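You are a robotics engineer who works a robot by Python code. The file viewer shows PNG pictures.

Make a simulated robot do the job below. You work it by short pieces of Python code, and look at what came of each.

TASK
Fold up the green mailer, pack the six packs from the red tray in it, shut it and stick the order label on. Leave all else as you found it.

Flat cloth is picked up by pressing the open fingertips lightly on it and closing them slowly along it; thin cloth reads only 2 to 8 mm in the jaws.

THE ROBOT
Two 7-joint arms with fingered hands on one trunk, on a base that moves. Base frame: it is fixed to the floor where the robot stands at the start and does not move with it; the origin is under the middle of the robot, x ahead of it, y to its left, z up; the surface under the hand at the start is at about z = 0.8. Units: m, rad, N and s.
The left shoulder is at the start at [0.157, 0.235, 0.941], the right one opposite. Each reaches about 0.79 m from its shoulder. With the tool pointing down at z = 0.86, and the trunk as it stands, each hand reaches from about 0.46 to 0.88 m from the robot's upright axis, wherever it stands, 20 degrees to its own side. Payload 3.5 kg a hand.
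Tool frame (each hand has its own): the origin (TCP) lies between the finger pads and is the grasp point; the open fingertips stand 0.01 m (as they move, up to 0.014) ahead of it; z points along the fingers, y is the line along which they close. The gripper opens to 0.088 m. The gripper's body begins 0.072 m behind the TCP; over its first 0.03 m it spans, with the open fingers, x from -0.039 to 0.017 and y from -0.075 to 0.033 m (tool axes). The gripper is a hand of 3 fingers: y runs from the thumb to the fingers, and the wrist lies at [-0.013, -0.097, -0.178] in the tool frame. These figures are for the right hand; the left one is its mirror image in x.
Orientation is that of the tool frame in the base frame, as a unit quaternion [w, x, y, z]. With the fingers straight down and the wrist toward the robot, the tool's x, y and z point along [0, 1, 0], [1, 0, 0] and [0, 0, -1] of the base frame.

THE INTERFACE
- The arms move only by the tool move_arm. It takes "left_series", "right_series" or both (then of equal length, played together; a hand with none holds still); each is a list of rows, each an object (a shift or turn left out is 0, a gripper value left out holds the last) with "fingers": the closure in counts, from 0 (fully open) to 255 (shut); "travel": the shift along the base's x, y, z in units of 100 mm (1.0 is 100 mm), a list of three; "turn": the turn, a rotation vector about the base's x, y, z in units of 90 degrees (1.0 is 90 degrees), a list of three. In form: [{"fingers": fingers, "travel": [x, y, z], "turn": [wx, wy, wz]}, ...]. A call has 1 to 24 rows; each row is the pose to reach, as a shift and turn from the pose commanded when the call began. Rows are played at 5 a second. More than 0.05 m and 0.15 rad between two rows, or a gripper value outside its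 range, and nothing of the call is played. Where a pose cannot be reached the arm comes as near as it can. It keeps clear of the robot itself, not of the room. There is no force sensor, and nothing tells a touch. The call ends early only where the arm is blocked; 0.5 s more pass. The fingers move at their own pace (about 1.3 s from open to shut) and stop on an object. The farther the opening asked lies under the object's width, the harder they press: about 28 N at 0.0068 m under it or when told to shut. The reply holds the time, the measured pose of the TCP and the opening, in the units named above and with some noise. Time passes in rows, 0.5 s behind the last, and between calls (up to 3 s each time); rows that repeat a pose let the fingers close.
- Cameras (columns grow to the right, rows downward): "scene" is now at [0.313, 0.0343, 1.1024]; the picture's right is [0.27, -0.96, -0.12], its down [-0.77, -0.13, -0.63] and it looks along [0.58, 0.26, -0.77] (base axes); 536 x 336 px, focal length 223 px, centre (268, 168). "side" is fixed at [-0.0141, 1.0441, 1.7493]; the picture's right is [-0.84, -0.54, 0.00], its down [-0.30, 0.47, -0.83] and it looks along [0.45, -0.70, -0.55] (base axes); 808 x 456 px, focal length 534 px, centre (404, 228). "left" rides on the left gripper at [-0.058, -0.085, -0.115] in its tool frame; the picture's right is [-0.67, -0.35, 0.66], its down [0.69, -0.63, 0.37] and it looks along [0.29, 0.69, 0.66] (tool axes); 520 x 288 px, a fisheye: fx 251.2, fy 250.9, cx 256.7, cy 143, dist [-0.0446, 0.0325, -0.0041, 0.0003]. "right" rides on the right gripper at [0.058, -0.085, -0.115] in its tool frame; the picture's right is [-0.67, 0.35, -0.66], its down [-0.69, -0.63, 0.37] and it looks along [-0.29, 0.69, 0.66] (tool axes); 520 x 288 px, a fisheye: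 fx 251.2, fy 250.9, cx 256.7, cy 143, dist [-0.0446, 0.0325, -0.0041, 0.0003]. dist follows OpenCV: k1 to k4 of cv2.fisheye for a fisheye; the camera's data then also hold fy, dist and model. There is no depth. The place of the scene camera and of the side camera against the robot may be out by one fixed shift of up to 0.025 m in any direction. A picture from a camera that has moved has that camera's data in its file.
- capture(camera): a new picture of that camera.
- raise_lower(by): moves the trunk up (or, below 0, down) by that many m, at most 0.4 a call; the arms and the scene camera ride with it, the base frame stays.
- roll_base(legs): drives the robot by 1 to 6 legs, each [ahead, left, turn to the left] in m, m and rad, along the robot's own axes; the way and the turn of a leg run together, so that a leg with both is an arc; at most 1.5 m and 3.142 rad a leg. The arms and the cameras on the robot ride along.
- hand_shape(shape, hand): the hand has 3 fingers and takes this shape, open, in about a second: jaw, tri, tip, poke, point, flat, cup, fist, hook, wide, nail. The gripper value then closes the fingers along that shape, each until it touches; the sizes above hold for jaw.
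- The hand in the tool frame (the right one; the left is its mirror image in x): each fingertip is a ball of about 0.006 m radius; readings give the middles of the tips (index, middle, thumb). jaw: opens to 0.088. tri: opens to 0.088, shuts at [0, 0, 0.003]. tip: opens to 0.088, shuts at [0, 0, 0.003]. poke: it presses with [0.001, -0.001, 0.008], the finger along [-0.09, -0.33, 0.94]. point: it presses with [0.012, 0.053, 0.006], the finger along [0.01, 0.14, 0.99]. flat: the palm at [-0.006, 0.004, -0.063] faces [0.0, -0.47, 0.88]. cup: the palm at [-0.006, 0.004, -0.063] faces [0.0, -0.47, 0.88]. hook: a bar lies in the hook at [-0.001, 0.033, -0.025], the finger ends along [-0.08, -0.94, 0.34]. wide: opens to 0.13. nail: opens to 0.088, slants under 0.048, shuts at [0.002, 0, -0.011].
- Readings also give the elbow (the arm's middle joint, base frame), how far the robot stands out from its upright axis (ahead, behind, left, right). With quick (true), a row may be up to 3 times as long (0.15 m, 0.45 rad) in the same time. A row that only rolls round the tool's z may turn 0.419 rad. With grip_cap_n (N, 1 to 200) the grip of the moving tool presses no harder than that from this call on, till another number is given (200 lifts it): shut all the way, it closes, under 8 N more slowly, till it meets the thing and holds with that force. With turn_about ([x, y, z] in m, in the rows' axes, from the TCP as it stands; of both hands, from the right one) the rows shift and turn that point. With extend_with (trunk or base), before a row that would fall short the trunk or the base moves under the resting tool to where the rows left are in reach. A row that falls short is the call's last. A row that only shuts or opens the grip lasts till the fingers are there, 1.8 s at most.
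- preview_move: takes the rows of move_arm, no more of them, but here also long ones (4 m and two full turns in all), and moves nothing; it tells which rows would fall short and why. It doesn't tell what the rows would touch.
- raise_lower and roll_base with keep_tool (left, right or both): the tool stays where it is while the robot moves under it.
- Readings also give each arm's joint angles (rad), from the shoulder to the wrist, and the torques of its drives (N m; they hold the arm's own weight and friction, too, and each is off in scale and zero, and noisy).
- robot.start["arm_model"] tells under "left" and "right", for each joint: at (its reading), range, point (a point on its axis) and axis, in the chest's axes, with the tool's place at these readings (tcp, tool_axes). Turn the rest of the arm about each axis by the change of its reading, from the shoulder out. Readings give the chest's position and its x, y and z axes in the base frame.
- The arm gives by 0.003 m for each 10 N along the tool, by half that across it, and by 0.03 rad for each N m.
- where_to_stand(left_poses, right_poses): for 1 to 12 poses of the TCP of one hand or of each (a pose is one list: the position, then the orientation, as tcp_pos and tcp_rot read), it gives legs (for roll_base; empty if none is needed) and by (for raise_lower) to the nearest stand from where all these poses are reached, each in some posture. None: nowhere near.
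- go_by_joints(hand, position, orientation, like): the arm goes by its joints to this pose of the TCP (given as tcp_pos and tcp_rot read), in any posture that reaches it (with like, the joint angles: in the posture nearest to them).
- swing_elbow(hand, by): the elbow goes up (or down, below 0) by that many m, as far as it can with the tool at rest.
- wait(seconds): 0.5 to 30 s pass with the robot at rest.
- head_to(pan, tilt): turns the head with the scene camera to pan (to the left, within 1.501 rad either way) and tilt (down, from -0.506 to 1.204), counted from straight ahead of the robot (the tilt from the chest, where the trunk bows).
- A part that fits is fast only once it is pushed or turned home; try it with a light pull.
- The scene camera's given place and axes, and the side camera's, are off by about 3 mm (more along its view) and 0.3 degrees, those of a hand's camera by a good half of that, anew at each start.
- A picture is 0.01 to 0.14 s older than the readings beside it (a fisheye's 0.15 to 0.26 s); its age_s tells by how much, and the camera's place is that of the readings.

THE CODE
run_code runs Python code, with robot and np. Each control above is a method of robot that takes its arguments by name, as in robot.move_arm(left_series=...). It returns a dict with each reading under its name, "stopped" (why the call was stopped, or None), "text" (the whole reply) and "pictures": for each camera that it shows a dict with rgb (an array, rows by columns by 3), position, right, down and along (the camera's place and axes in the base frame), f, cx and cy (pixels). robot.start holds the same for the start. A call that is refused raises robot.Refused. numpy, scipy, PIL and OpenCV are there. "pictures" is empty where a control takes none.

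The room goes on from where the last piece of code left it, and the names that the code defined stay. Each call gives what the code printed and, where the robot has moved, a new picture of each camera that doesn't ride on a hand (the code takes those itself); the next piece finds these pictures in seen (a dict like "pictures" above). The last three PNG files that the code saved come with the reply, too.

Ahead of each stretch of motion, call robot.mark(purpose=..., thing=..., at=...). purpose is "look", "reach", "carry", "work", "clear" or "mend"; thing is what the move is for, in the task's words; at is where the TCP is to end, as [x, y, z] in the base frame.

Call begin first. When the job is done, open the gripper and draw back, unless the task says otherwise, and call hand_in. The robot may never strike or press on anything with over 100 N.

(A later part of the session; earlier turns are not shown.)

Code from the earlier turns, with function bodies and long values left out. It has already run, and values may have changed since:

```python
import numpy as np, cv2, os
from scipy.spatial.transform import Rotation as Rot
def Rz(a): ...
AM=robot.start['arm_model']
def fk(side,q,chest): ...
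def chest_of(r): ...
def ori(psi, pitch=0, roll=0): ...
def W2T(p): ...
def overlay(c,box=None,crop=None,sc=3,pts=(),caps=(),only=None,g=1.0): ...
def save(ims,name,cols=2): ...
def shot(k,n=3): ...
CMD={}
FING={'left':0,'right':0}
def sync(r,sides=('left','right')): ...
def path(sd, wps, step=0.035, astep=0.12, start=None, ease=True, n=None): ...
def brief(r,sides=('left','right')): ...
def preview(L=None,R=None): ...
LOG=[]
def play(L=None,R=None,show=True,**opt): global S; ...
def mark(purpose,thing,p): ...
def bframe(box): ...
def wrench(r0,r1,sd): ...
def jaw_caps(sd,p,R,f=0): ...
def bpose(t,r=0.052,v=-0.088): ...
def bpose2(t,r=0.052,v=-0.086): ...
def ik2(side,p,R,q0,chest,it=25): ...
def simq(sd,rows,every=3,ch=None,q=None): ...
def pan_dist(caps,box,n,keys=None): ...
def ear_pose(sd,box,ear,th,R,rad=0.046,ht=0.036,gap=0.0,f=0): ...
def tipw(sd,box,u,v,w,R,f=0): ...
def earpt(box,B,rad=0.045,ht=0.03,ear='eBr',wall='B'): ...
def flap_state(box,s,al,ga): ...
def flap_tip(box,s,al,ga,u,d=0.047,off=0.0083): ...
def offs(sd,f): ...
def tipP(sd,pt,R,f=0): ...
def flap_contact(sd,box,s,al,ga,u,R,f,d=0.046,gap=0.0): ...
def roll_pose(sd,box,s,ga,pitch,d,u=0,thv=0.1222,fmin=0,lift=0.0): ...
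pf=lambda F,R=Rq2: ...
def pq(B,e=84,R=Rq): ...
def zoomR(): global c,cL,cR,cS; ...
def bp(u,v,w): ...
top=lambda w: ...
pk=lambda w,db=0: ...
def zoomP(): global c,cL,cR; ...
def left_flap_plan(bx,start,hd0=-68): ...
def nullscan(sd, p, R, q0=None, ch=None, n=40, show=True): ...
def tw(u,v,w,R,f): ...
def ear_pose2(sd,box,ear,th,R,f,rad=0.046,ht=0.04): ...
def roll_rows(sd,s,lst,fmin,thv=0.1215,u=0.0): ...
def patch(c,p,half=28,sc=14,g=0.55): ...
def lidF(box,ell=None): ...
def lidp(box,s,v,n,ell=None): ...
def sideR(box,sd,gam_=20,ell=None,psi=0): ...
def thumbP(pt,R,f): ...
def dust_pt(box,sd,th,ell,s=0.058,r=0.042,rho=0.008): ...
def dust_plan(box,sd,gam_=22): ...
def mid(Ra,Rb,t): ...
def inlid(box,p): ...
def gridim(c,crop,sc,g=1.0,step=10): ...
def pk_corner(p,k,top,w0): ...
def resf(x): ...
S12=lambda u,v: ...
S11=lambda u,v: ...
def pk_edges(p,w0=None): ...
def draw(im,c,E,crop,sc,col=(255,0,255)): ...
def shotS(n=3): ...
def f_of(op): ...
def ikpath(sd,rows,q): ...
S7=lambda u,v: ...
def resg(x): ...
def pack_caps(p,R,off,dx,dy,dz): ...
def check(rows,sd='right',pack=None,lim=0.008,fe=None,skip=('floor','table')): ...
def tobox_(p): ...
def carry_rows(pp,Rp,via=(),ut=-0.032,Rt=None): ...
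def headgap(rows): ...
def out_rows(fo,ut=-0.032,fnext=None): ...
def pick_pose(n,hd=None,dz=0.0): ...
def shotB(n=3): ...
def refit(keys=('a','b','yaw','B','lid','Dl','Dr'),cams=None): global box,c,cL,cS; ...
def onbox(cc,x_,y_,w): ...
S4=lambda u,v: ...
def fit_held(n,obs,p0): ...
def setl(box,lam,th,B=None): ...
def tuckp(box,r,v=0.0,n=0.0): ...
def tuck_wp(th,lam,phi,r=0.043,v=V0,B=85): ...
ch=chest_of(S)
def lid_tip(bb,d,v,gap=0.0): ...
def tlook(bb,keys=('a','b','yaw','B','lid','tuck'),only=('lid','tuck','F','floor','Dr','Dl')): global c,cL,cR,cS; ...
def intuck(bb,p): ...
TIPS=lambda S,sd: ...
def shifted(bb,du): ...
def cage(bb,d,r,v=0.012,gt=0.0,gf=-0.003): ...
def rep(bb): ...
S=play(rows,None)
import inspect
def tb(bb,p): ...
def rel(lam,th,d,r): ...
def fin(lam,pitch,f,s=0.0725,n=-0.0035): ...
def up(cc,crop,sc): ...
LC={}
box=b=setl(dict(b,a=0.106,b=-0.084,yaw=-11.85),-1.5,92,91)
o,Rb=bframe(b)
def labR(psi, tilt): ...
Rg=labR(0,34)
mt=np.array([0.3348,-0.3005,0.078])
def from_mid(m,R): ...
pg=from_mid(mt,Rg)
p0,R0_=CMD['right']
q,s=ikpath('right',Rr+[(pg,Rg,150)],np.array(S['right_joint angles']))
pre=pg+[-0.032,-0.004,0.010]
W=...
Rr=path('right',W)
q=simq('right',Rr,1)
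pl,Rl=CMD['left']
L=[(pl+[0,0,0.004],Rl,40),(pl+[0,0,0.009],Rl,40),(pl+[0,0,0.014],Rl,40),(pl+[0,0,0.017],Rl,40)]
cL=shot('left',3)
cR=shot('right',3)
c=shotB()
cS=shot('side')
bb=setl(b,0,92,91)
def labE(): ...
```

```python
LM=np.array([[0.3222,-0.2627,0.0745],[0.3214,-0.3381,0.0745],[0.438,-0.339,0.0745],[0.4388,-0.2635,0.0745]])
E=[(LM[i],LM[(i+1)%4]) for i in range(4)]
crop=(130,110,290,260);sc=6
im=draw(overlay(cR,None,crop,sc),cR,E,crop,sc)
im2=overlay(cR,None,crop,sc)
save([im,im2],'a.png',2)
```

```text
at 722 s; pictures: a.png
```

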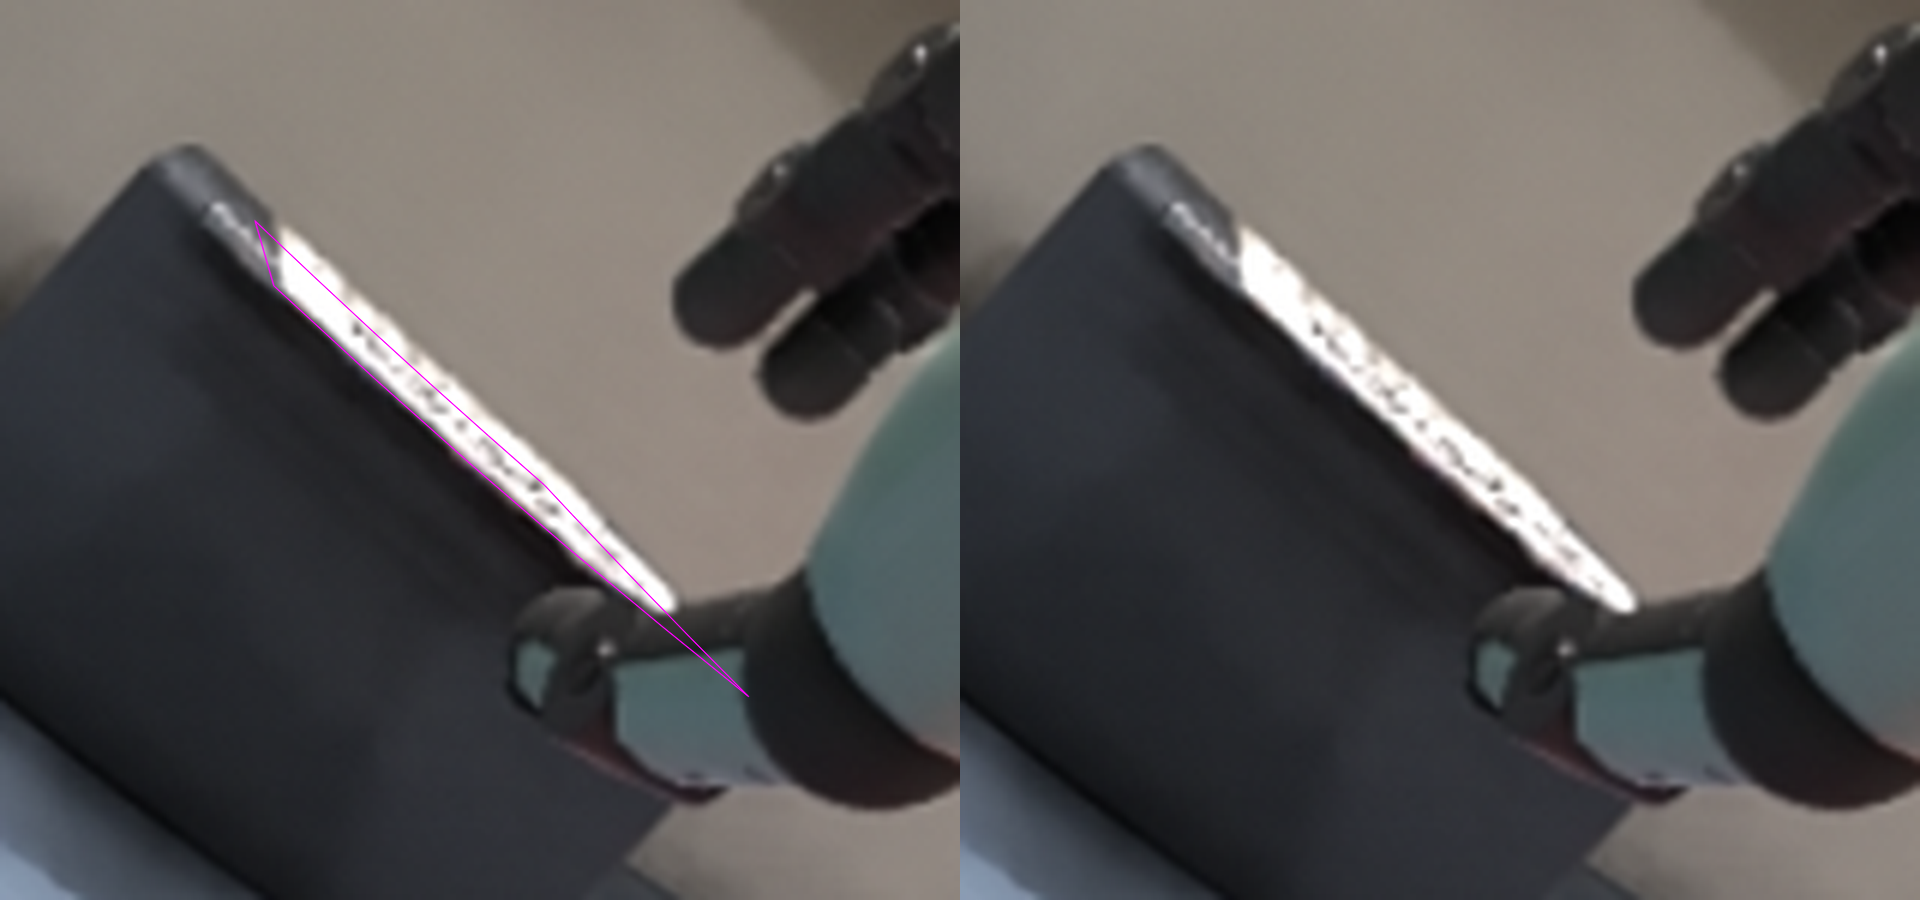

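```python
print(np.array(AM['right']['range']).round(2).tolist())
RzT=lambda d:Rz(np.radians(d))
for psi in (0,15,30):
    Rg_=labR(psi,34);Rp=RzT(b['yaw']+0.5)@Rg_
    st=(pg,Rg_,255)
    W=[(pg+[0.005,0,0.07],Rg_),(np.array([0.18,-0.22,0.17]),mid(Rg_,Rp,0.5)),(bp(-0.035,0,0.15),Rp),(bp(-0.047,0,0.08),Rp)]
    rows=path('right',W,start=st)
    q,_=ikpath('right',[st],np.array(S['right_joint angles']))
    q,s=ikpath('right',rows,q);print(psi,s,'elbow',W2T(fk('right',q,ch)[2][3]).round(3),'head',headgap(rows),jaw_caps('right',*rows[-1])['wrist'][0].round(3))
for hd in (-40,-60,-80,-100):
  for pt in (-10,-20):
    Rl_=ori(hd,pt);rows=path('left',[(tipP('left',bp(0.02,0.09,0.12),Rl_,100),Rl_,100),(tipP('left',bp(0.035,0.0,0.07),Rl_,100),Rl_,100)])
    q,s=ikpath('left',rows,np.array(S['left_joint angles']));cp=jaw_caps('left',*rows[-1]);print(hd,pt,s,cp['wrist'][0].round(3),cp['cam'][0].round(3))
```

```text
[[-1.15, 2.97], [-0.4, 2.57], [-2.57, 2.57], [0.03, 2.51], [-2.86, 2.86], [-2.86, 2.86], [-3.0, 3.0]]
0 margin 0.02 j6 elbow -0.032 err 0.0002 q [ 1.38  0.26 -1.02  2.19  0.46 -2.83  2.21] elbow [-0.065 -0.291 -0.032] head 0.082 [-0.14  -0.047  0.099]
15 margin 0.02 j6 elbow 0.051 err 0.0002 q [ 1.61  0.55 -1.24  2.34  0.85 -2.84  2.75] elbow [-0.026 -0.353  0.051] head 0.086 [-0.142 -0.093  0.094]
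30 margin 0.06 j4 elbow 0.100 err 0.0001 q [ 1.76  0.77 -1.44  2.44  0.54 -2.35  2.77] elbow [-0.024 -0.402  0.109] head 0.103 [-0.133 -0.138  0.082]
-40 -10 margin 0.59 j4 elbow 0.205 err 0.0001 q [ 2.04  0.84 -1.12  1.66  1.99 -1.67  1.11] [ 0.073 -0.021  0.27 ] [ 0.026 -0.073  0.214]
-40 -20 margin 0.51 j5 elbow 0.219 err 0.0001 q [ 2.12  0.75 -1.18  1.47  2.2  -1.84  1.09] [ 0.101 -0.045  0.284] [ 0.046 -0.091  0.229]
-60 -10 margin 0.56 j5 elbow 0.184 err 0.0002 q [ 1.97  0.82 -1.01  1.57  2.1  -1.68  0.66] [ 0.101 -0.003  0.27 ] [ 0.039 -0.035  0.214]
-60 -20 margin 0.44 j5 elbow 0.203 err 0.0001 q [ 2.07  0.72 -1.09  1.39  2.25 -1.88  0.71] [ 0.119 -0.034  0.284] [ 0.052 -0.058  0.229]
-80 -10 margin 0.41 j5 elbow 0.171 err 0.0001 q [ 1.93  0.76 -0.93  1.41  2.25 -1.78  0.26] [0.134 0.005 0.27 ] [ 0.064 -0.004  0.214]
-80 -20 margin 0.34 j5 elbow 0.192 err 0.0001 q [ 2.03  0.67 -1.01  1.29  2.33 -1.97  0.35] [ 0.14  -0.03   0.284] [ 0.069 -0.03   0.229]
-100 -10 margin 0.23 j5 elbow 0.166 err 0.0001 q [ 1.94  0.66 -0.88  1.21  2.42 -1.97 -0.08] [0.167 0.002 0.27 ] [0.098 0.017 0.214]
-100 -20 margin 0.23 j5 elbow 0.186 err 0.0001 q [ 2.02  0.6  -0.96  1.15  2.43 -2.11  0.02] [ 0.161 -0.034  0.284] [ 0.094 -0.009  0.229]
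at 722 s; pictures: none, as the robot has not moved
```

```python
q0=np.array(S['right_joint angles'])
for psi in (20,30,40,50):
  for tg,tp_ in ((40,40),(45,45),(42,52)):
    Rg_=labR(psi,tg);Rp=RzT(b['yaw']+0.5)@labR(psi,tp_)
    st=(from_mid(mt,Rg_),Rg_,255)
    r0=path('right',[st]);q,s0=ikpath('right',r0,q0);cp0=jaw_caps('right',*st)
    W=[(st[0]+[0.005,0,0.07],Rg_),(np.array([0.2,-0.22,0.17]),mid(Rg_,Rp,0.5)),(bp(0.0,-0.015,0.16),Rp),(bp(-0.047,-0.015,0.08),Rp)]
    rows=path('right',W,start=st)
    q,s=ikpath('right',rows,q);print(psi,tg,tp_,'pick wrist',cp0['wrist'][0].round(3),'cam w %.3f'%cp0['cam'][0][2],s0[:30],'| place',s,'elb',W2T(fk('right',q,ch)[2][3]).round(3),'head',headgap(rows))
```

```text
20 40 40 pick wrist [ 0.145 -0.373  0.11 ] cam w 0.098 margin 0.74 j4 elbow 0.145 err | place margin 0.02 j7 elbow 0.111 err 0.0002 q [ 1.77  0.71 -1.33  2.44  1.06 -2.75  2.98] elb [-0.019 -0.384  0.111] head 0.074
20 45 45 pick wrist [ 0.149 -0.373  0.127] cam w 0.112 margin 0.74 j4 elbow 0.152 err | place margin 0.02 j7 elbow 0.116 err 0.0001 q [ 1.78  0.72 -1.27  2.44  1.17 -2.72  2.98] elb [-0.019 -0.386  0.116] head 0.06
20 42 52 pick wrist [ 0.146 -0.373  0.117] cam w 0.103 margin 0.74 j4 elbow 0.151 err | place margin 0.02 j7 elbow 0.133 err 0.0002 q [ 1.83  0.75 -1.21  2.43  1.31 -2.64  2.98] elb [-0.019 -0.39   0.133] head 0.043
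30 40 40 pick wrist [ 0.157 -0.401  0.101] cam w 0.098 margin 0.65 j7 elbow 0.116 err | place margin 0.02 j4 elbow 0.131 err 0.0018 q [ 1.9   0.85 -1.51  2.49  0.76 -2.36  2.95] elb [-0.026 -0.413  0.154] head 0.09
30 45 45 pick wrist [ 0.159 -0.401  0.116] cam w 0.112 margin 0.73 j4 elbow 0.142 err | place margin 0.02 j7 elbow 0.157 err 0.0037 q [ 1.95  0.88 -1.49  2.49  0.86 -2.3   2.98] elb [-0.027 -0.415  0.17 ] head 0.077
30 42 52 pick wrist [ 0.158 -0.401  0.107] cam w 0.103 margin 0.72 j7 elbow 0.126 err | place margin 0.02 j7 elbow 0.141 err 0.0014 q [ 2.    0.91 -1.46  2.49  0.99 -2.19  2.98] elb [-0.031 -0.42   0.19 ] head 0.062
40 40 40 pick wrist [ 0.172 -0.426  0.088] cam w 0.095 margin 0.57 j7 elbow 0.061 err | place margin 0.02 j4 elbow 0.076 err 0.0124 q [ 1.94  0.96 -1.63  2.49  0.45 -2.05  2.96] elb [-0.038 -0.44   0.172] head 0.113
40 45 45 pick wrist [ 0.173 -0.426  0.102] cam w 0.109 margin 0.70 j7 elbow 0.101 err | place margin 0.02 j4 elbow 0.116 err 0.0168 q [ 1.98  0.98 -1.61  2.49  0.54 -2.01  2.98] elb [-0.04  -0.442  0.183] head 0.102
40 42 52 pick wrist [ 0.172 -0.426  0.094] cam w 0.101 margin 0.62 j7 elbow 0.078 err | place margin 0.02 j7 elbow 0.093 err 0.0179 q [ 2.01  1.02 -1.56  2.49  0.67 -1.92  2.98] elb [-0.045 -0.448  0.195] head 0.088
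50 40 40 pick wrist [ 0.19  -0.447  0.073] cam w 0.090 margin 0.50 j7 elbow 0.025 err | place margin 0.02 j4 elbow 0.036 err 0.0067 q [ 1.85  1.06 -1.63  2.49  0.11 -1.76  2.93] elb [-0.054 -0.471  0.157] head 0.14
50 45 45 pick wrist [ 0.19  -0.447  0.085] cam w 0.103 margin 0.61 j7 elbow 0.061 err | place margin 0.02 j4 elbow 0.073 err 0.0137 q [ 1.86  1.08 -1.58  2.49  0.21 -1.72  2.93] elb [-0.056 -0.474  0.161] head 0.13
50 42 52 pick wrist [ 0.19  -0.447  0.078] cam w 0.095 margin 0.54 j7 elbow 0.039 err | place margin 0.02 j7 elbow 0.051 err 0.0190 q [ 1.92  1.1  -1.58  2.49  0.35 -1.67  2.98] elb [-0.058 -0.475  0.18 ] head 0.117
at 722 s; pictures: none, as the robot has not moved
```

```python
print([ (k,S[k]) for k in S if ('base' in k or 'chest' in k or 'stand' in k) and 'finger' not in k])
ql0=np.array(S['left_joint angles'])
for psi in (0,12):
  for sh in ((0.08,0),(0.11,0),(0.11,-0.05),(0.14,0),(0.14,-0.05)):
    d=np.array([sh[0],sh[1],0]);Rg_=labR(psi,35);Rp=RzT(b['yaw']+0.5)@labR(psi,38)
    st=(from_mid(mt,Rg_),Rg_,255)
    r0=path('right',[st]);q,s0=ikpath('right',r0,q0)
    W=[(st[0]+[0.005,0,0.07],Rg_),(bp(0.0,-0.015,0.16)+d,Rp),(bp(-0.047,-0.015,0.08)+d,Rp)]
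    rows=path('right',W,start=st)
    q,s=ikpath('right',rows,q);print(psi,sh,s,'elb',(W2T(fk('right',q,ch)[2][3])-d).round(3),'head',headgap(rows))
    if psi==0:
        Rl_=ori(-65,15);rows=path('left',[(tipP('left',bp(0.035,-0.015,0.07),Rl_,200)+d,Rl_,200)])
        q,s=ikpath('left',rows,ql0);print('    left',s)
```

```text
[('stands out', [0.796, 0.251, 0.382, 0.518]), ('chest position', [0.0024, 0.0482, 0.9433]), ('chest axes', [[0.8986, 0.1036, -0.4264], [-0.1142, 0.9935, 0.0007], [0.4237, 0.0481, 0.9045]])]
0 (0.08, 0) margin 0.18 j6 elbow 0.061 err 0.0000 q [ 1.65  0.52 -1.12  2.05  0.84 -2.68  2.48] elb [-0.102 -0.342  0.061] head 0.121
    left margin 0.59 j4 elbow 0.120 err 0.0000 q [ 1.75  0.74 -0.81  1.37  1.88 -1.22  0.12]
0 (0.11, 0) margin 0.38 j6 elbow 0.081 err 0.0000 q [ 1.71  0.56 -1.17  1.96  0.76 -2.48  2.41] elb [-0.127 -0.347  0.081] head 0.142
    left margin 0.60 j4 elbow 0.124 err 0.0001 q [ 1.78  0.67 -0.79  1.18  1.92 -1.25  0.  ]
0 (0.11, -0.05) margin 0.42 j4 elbow 0.096 err 0.0000 q [ 1.7   0.74 -1.19  2.09  0.78 -2.42  2.43] elb [-0.135 -0.349  0.096] head 0.134
    left margin 0.60 j4 elbow 0.128 err 0.0001 q [ 1.84  0.55 -0.82  1.09  1.85 -1.22  0.03]
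0 (0.14, 0) margin 0.56 j6 elbow 0.096 err 0.0000 q [ 1.75  0.58 -1.2   1.85  0.69 -2.3   2.34] elb [-0.155 -0.349  0.096] head 0.166
    left margin 0.60 j4 elbow 0.131 err 0.0001 q [ 1.83  0.58 -0.77  0.95  1.96 -1.28 -0.14]
0 (0.14, -0.05) margin 0.53 j4 elbow 0.107 err 0.0000 q [ 1.73  0.75 -1.22  1.98  0.7  -2.25  2.35] elb [-0.163 -0.349  0.107] head 0.158
    left margin 0.61 j4 elbow 0.137 err 0.0001 q [ 1.9   0.45 -0.78  0.83  1.9  -1.24 -0.14]
12 (0.08, 0) margin 0.35 j4 elbow 0.105 err 0.0000 q [ 1.75  0.7  -1.26  2.16  0.74 -2.36  2.55] elb [-0.099 -0.383  0.105] head 0.114
12 (0.11, 0) margin 0.45 j4 elbow 0.114 err 0.0000 q [ 1.78  0.72 -1.28  2.06  0.66 -2.18  2.47] elb [-0.129 -0.386  0.114] head 0.136
12 (0.11, -0.05) margin 0.33 j4 elbow 0.128 err 0.0000 q [ 1.76  0.9  -1.31  2.18  0.63 -2.09  2.47] elb [-0.145 -0.386  0.128] head 0.138
12 (0.14, 0) margin 0.55 j4 elbow 0.121 err 0.0000 q [ 1.8   0.73 -1.3   1.96  0.59 -2.03  2.41] elb [-0.158 -0.386  0.121] head 0.16
12 (0.14, -0.05) margin 0.44 j4 elbow 0.132 err 0.0000 q [ 1.78  0.9  -1.32  2.07  0.56 -1.95  2.41] elb [-0.174 -0.384  0.132] head 0.161
at 722 s; pictures: none, as the robot has not moved
```

```python
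mt=np.array([0.3342,-0.3005,0.0792]);pg=from_mid(mt,Rg)
Rr=path('right',[(np.array([0.315,-0.3012,0.0822]),Rg,150,0.011),(pg,Rg,150,0.009)],ease=False)
Rr=[(p,R,f) for (p,R,_),f in zip(Rr,[150]*(len(Rr)-1)+[180])]+[(pg,Rg,255)]
print([(r[0].round(4).tolist(),r[2]) for r in Rr])
mark('reach','order label',pg)
play(None,Rr,grip_cap_n=9)
cR=shot('right',4);cS=shot('side');cs=shotS()
crop=(130,110,330,270);sc=5
save([draw(overlay(cR,None,crop,sc),cR,E,crop,sc),up(cS,(360,190,450,260),10)],'a.png',2)
```

```text
[([0.3087, -0.3021, 0.0844], 150), ([0.3167, -0.301, 0.082], 150), ([0.3244, -0.3001, 0.0812], 150), ([0.3317, -0.2995, 0.0809], 180), ([0.3317, -0.2995, 0.0809], 255)]
t 725.0 stopped None
right p [ 0.3325 -0.2994  0.0802] err [ 0.8  0.1 -0.7] rot [ 0.3 -0.2 -0.1] w 0.0018 jaw elb [-0.078 -0.513  0.14 ]
   tips [[0.3377, -0.2945, 0.0825], [0.3378, -0.3095, 0.0833], [0.331, -0.2992, 0.0752]] loc [[0.0049, 0.0048, 0.0031], [-0.0101, 0.0056, 0.0027], [0.0002, -0.005, 0.0015]]
   q [1.695, 1.189, -1.271, 1.669, 0.096, -1.038, 2.063] tq [10.86, 4.69, 4.43, -0.32, 0.04, -0.08, 0.07]
EXTRA ["right joints allow a turn about the tool's z of: [2.443, -5.411]"]
at 725 s; pictures: scene, side, a.png
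```

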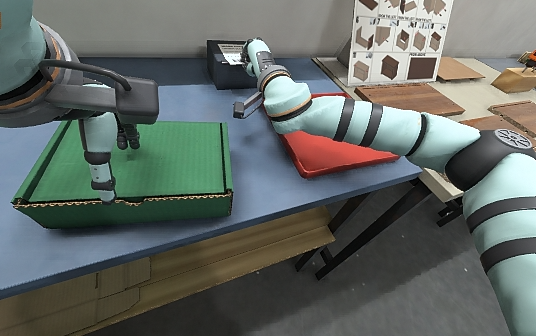

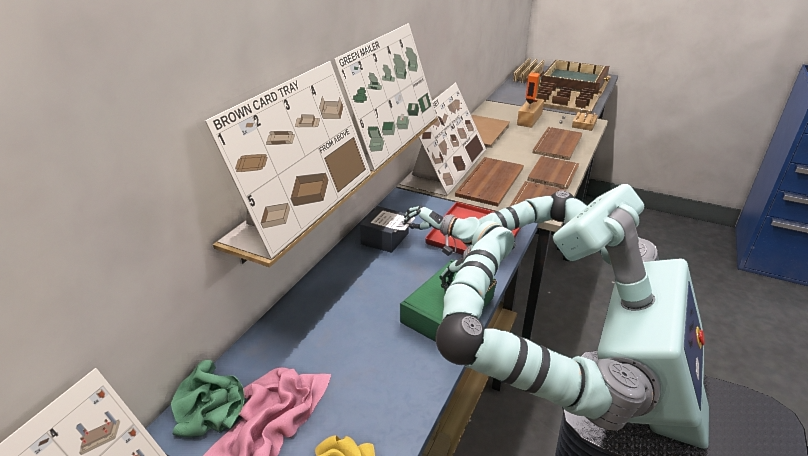

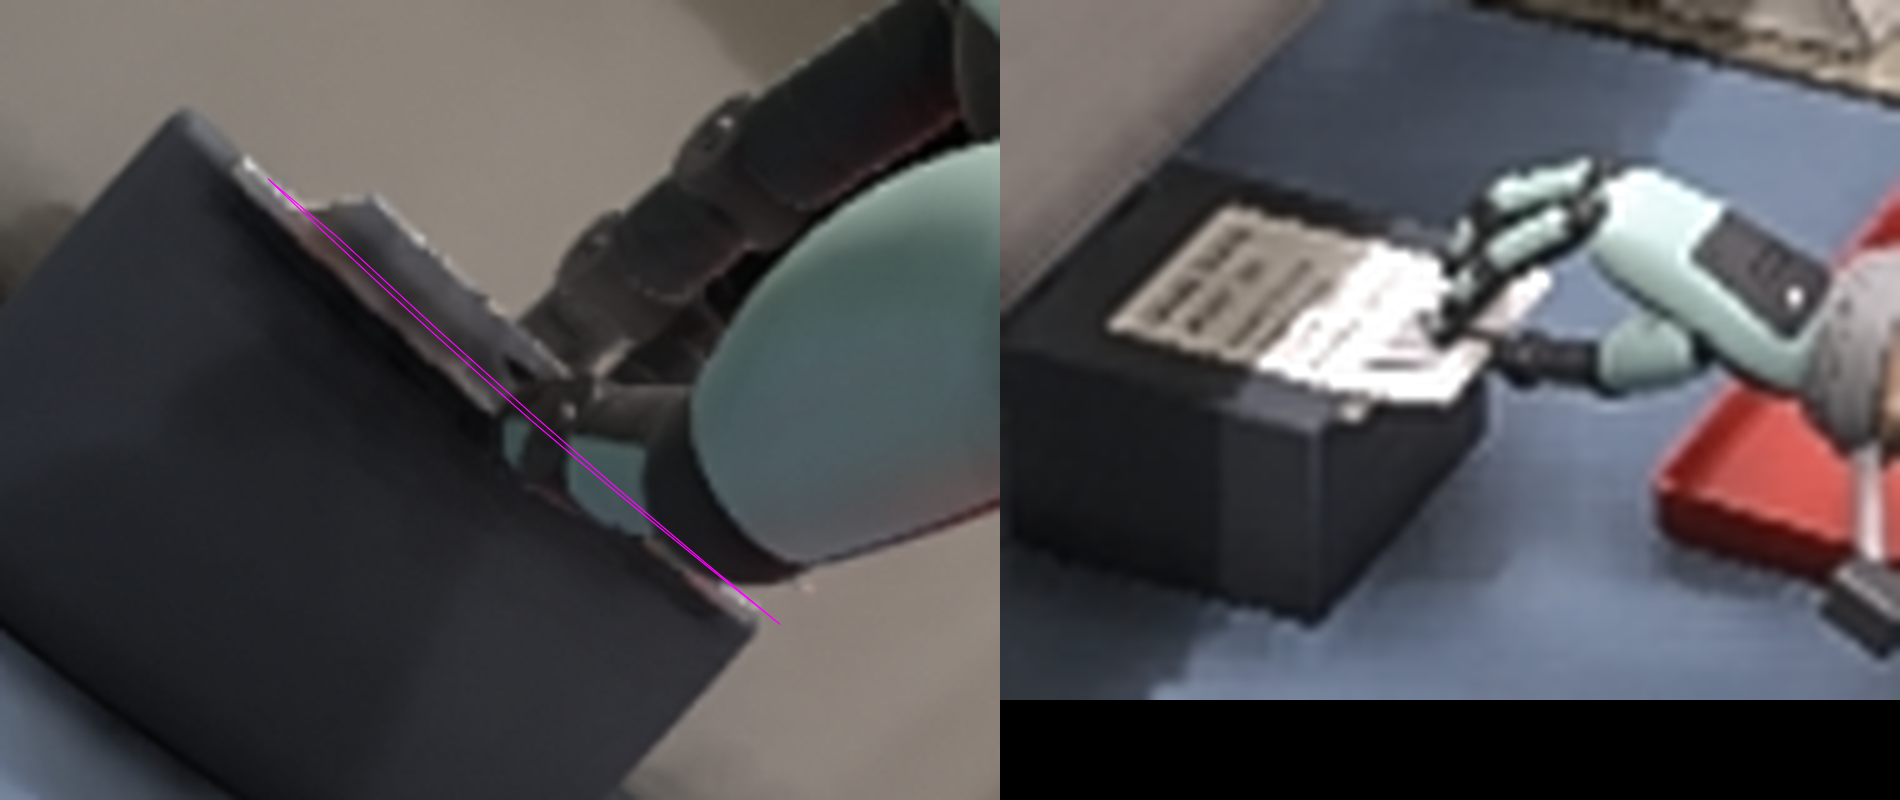

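```python
S_g=S
Rh=labR(0,40)
m1=mt+[0.013,0,0.034]
Rr=path('right',[(from_mid(mt+[0.002,0,0.008],Rg),Rg,255,0.005),(from_mid(m1,Rh),Rh,255,0.008)],ease=False)
mark('work','order label',Rr[-1][0])
play(None,Rr)
print(wrench(S_g,S,'right'))
cR=shot('right',4);cS=shot('side');cs=shotS()
crop=(90,110,330,288);sc=4
save([overlay(cR,None,crop,sc),up(cS,(360,185,450,260),10)],'a.png',2)
```

```text
t 726.7 stopped None
right p [ 0.3464 -0.2995  0.1156] err [1.5 0.  0.5] rot [ 0.1  0.1 -0.3] w 0.0019 jaw elb [-0.076 -0.501  0.173]
   tips [[0.3509, -0.2926, 0.1156], [0.3509, -0.3089, 0.118], [0.3443, -0.2993, 0.1108]] loc [[0.0069, 0.0029, 0.0034], [-0.0094, 0.0048, 0.002], [0.0002, -0.005, 0.0015]]
   q [1.841, 1.187, -1.323, 1.588, 0.361, -0.949, 1.861] tq [12.87, 5.18, 5.85, -0.6, -0.4, -0.3, 0.09]
EXTRA ["right joints allow a turn about the tool's z of: [2.094, -2.443]"]
[-0.8 -0.1 -3.1]
at 727 s; pictures: scene, side, a.png
```

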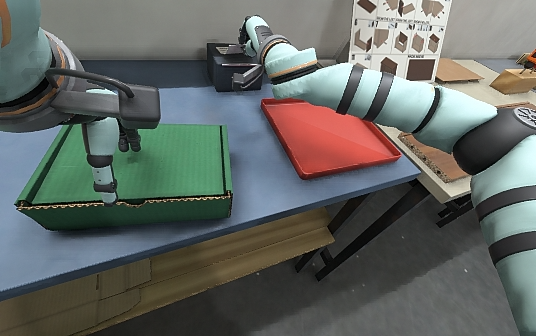

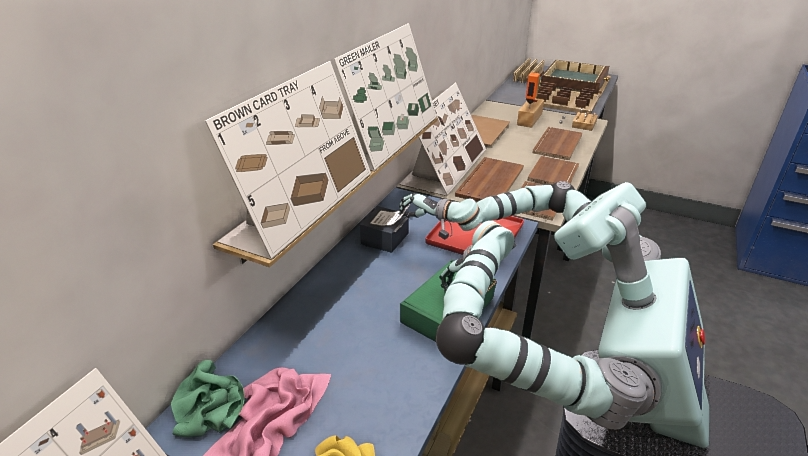

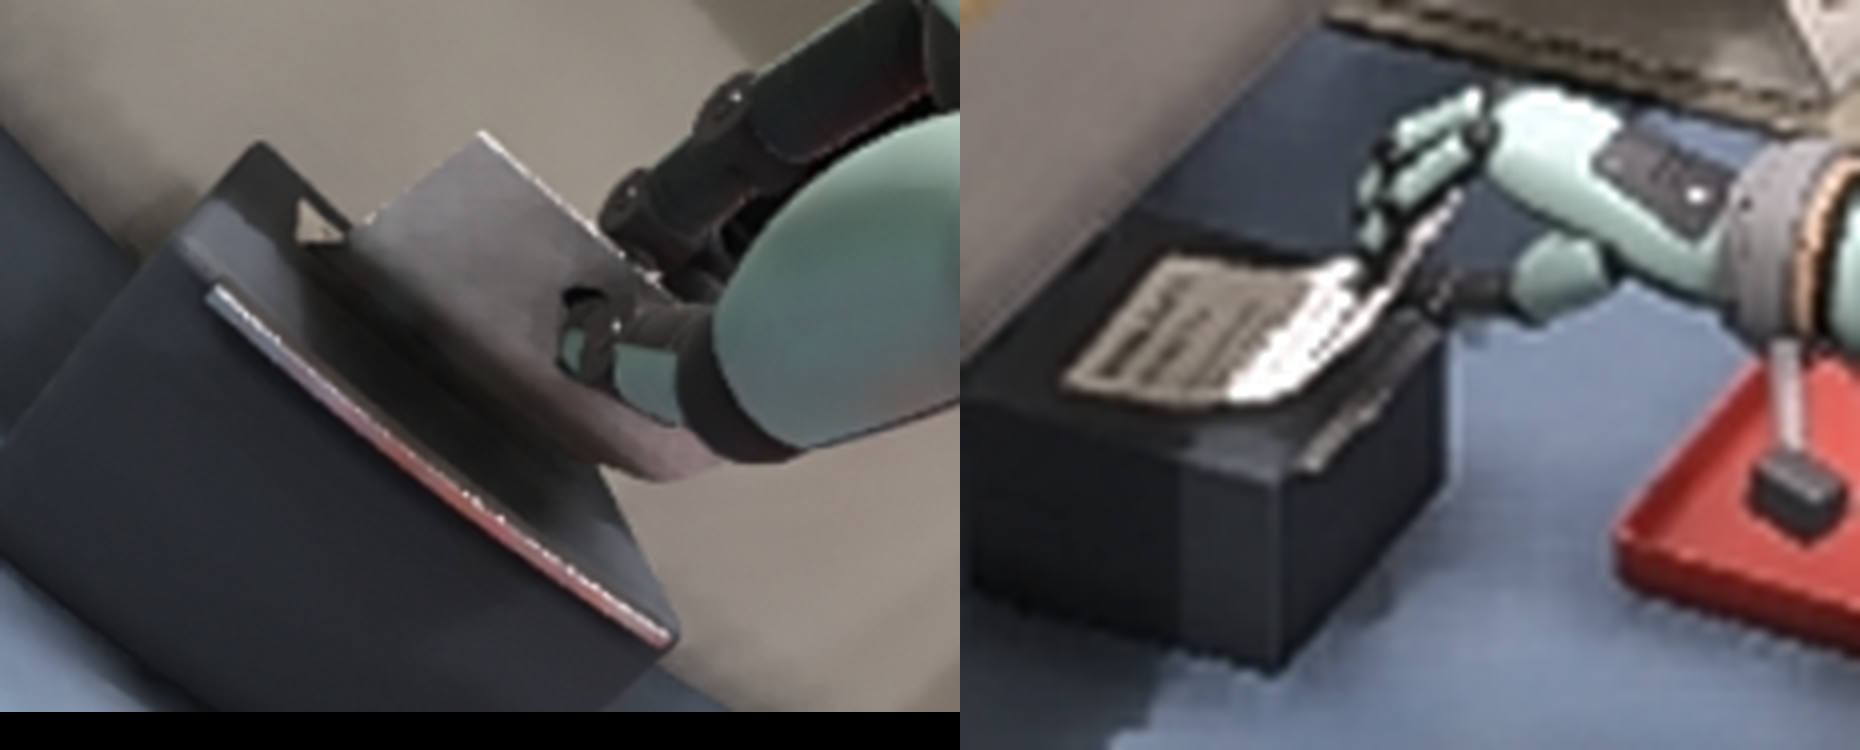

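```python
Rr=path('right',[(from_mid(np.array([0.358,-0.3005,0.140]),Rh),Rh,255,0.008),(from_mid(np.array([0.365,-0.3005,0.162]),Rh),Rh,255,0.008),(from_mid(np.array([0.355,-0.298,0.188]),Rh),Rh,255,0.012)],ease=False)
mark('work','order label',Rr[-1][0])
play(None,Rr,grip_cap_n=7)
print(wrench(S_g,S,'right'))
cR=shot('right',4);cS=shot('side');cs=shotS()
crop=(60,100,330,288);sc=3.5
save([overlay(cR,None,crop,sc),up(cS,(355,165,455,260),9),up(cs,(180,0,300,100),8)],'a.png',2)
```

```text
t 728.8 stopped None
right p [ 0.3526 -0.2987  0.1898] err [-0.1 -1.7 -0.1] rot [ 0.   0.1 -0.1] w 0.0012 jaw elb [-0.074 -0.488  0.21 ]
   tips [[0.3574, -0.2936, 0.19], [0.3577, -0.3082, 0.1919], [0.3516, -0.2992, 0.1847]] loc [[0.0051, 0.0032, 0.0035], [-0.0095, 0.0049, 0.0026], [-0.0005, -0.0046, 0.0025]]
   q [2.018, 1.192, -1.349, 1.51, 0.574, -0.915, 1.681] tq [13.05, 3.11, 5.54, -1.43, -0.35, -0.03, 0.04]
EXTRA ["right joints allow a turn about the tool's z of: [1.92, -0.698]"]
[-11.4  -3.2  -3.1]
at 729 s; pictures: scene, side, a.png
```

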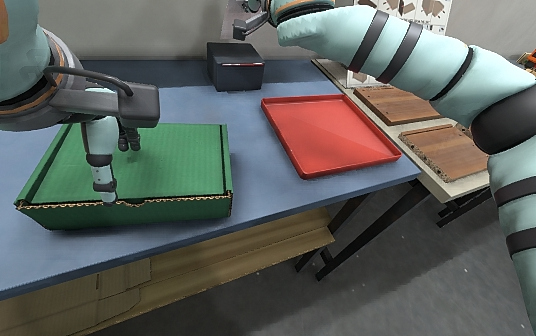

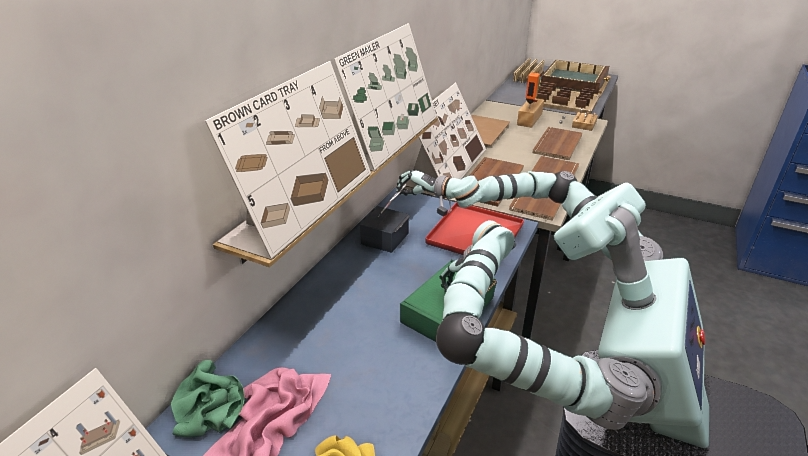

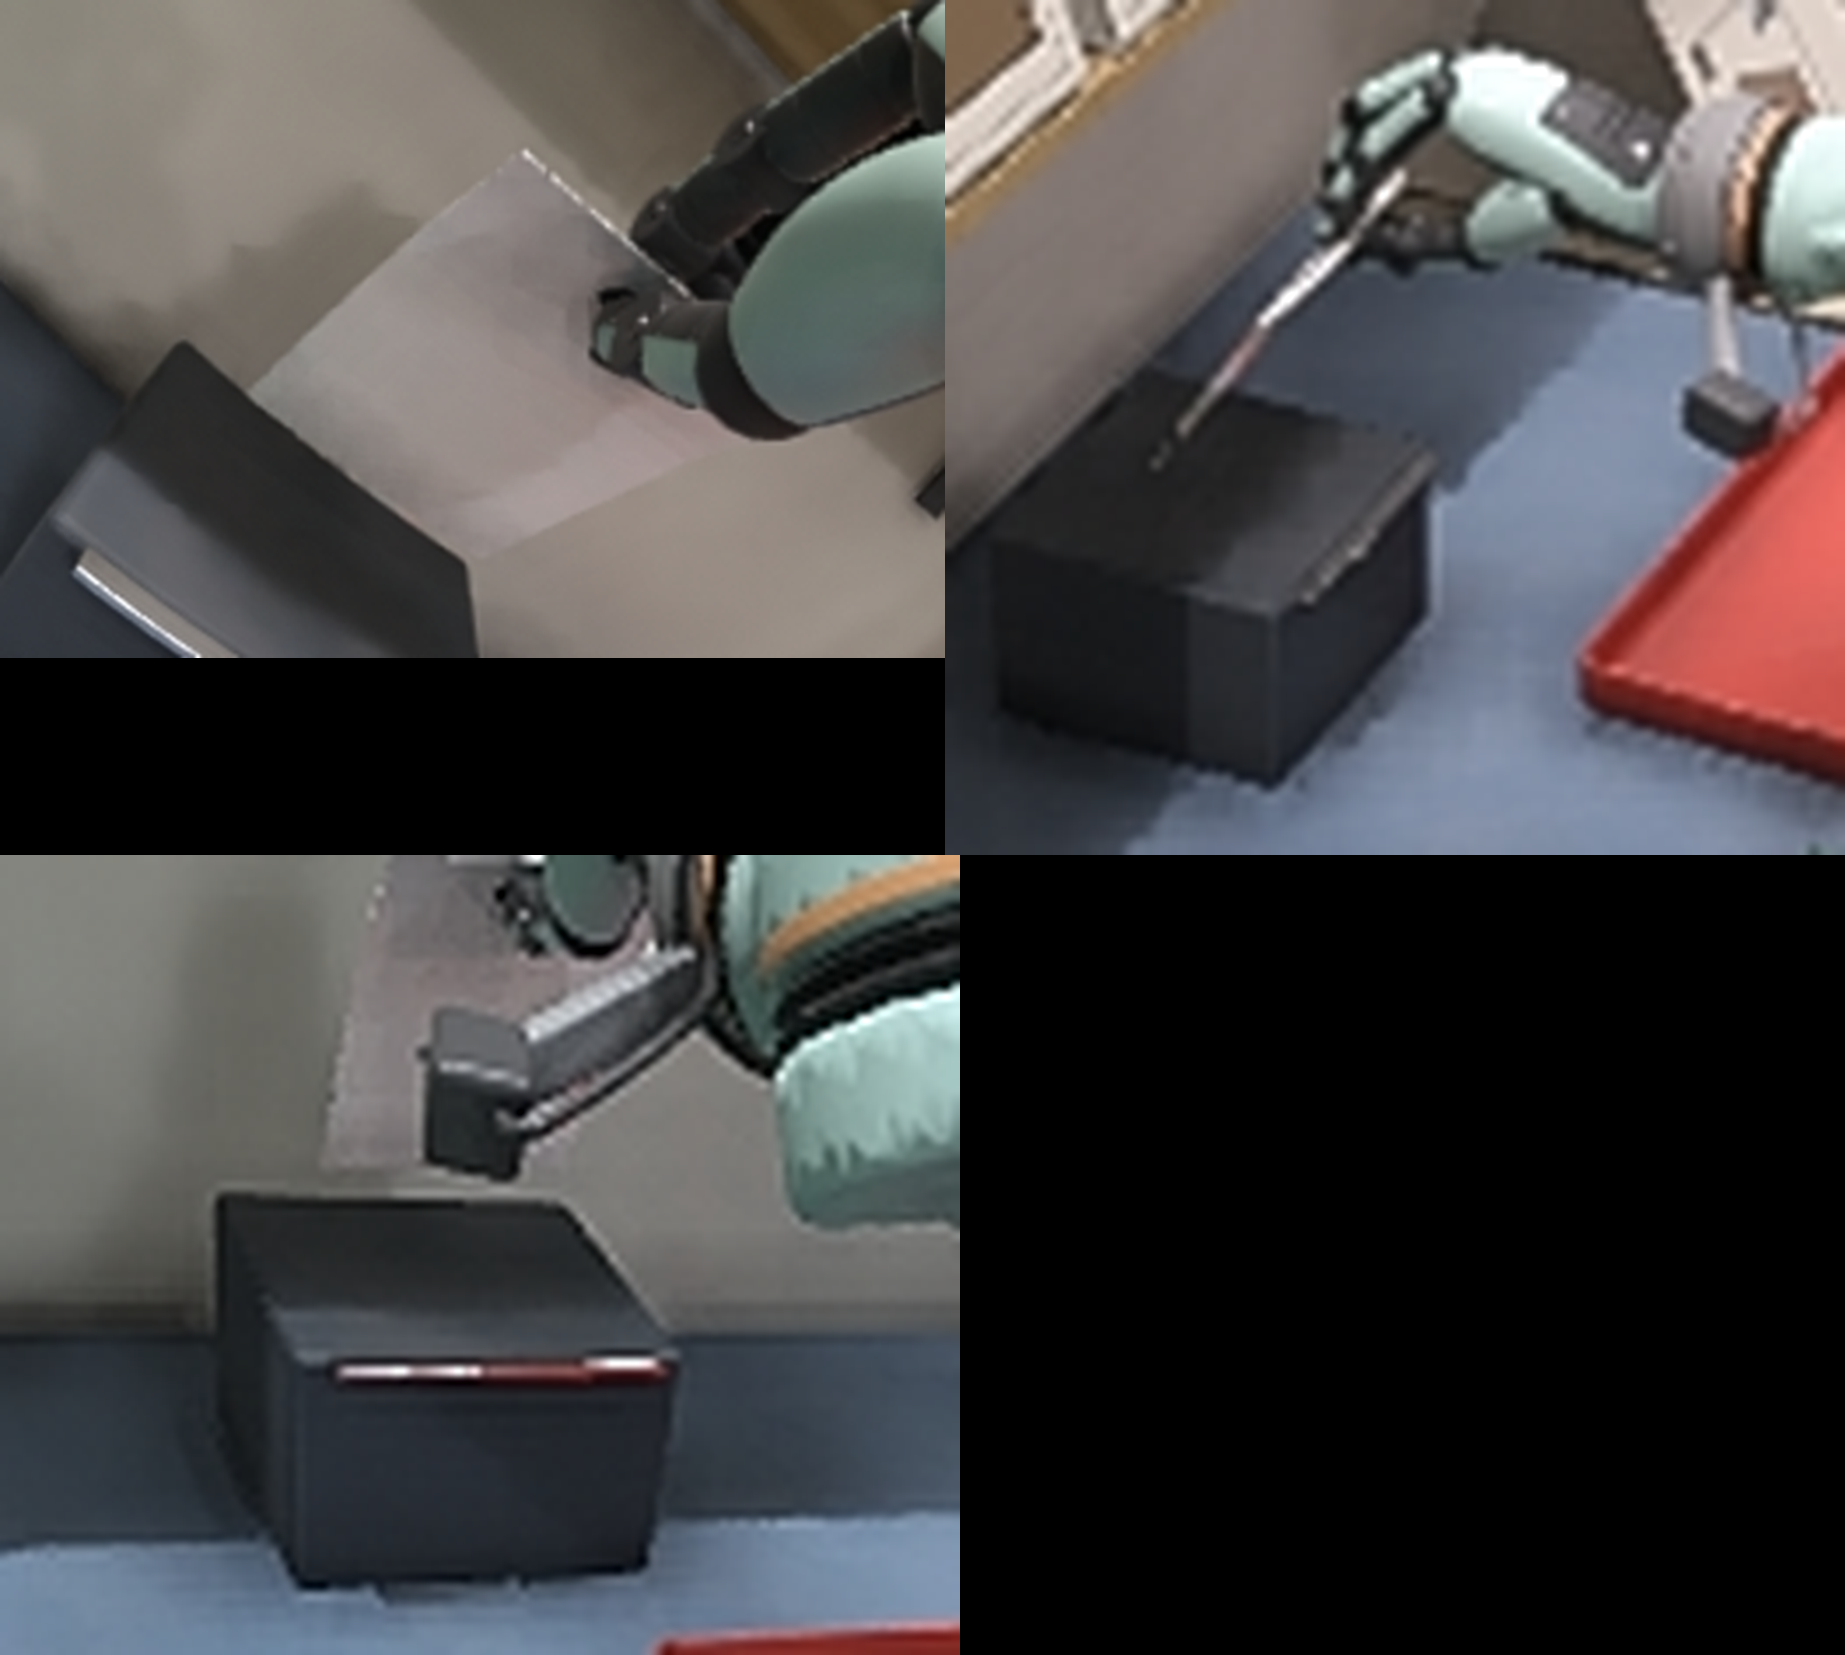

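```python
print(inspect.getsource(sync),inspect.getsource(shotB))
mark('carry','order label',CMD['right'][0]+[-0.125,0,0])
S=robot.roll_base(legs=[[-0.125,0,0]]);LOG.append(S)
sync(S,['left','right']);ch=chest_of(S);brief(S);print(FING,S['chest position'],S['chest axes'])
cR=shot('right',4);cS=shot('side');cs=shotS();cL=shot('left',3)
save([overlay(cR,None,(60,80,330,288),3.5),up(cS,(380,170,480,290),7),up(cs,(150,0,300,120),6),overlay(cL,b,None,1.8,only=('lid','F'))],'a.png',2)
```

```text
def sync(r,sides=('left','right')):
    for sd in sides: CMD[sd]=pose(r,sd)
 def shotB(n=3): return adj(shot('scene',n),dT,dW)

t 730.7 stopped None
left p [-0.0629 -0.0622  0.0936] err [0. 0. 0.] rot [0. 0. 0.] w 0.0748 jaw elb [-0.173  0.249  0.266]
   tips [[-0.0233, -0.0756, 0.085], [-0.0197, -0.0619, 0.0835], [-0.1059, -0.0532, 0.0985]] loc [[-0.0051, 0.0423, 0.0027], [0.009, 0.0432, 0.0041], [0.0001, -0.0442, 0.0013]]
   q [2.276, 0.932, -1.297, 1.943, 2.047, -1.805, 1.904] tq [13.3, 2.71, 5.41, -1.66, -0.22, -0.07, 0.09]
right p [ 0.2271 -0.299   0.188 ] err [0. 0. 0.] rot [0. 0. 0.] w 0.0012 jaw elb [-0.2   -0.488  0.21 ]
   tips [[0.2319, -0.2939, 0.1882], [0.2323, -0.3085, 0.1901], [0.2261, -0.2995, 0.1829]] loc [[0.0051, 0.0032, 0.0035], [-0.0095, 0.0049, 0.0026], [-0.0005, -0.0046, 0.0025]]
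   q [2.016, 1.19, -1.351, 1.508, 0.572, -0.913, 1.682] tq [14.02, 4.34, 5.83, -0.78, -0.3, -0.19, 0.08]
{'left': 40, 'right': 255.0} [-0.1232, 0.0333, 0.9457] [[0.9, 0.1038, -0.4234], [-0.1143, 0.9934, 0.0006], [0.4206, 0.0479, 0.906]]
at 731 s; pictures: scene, side, a.png
```

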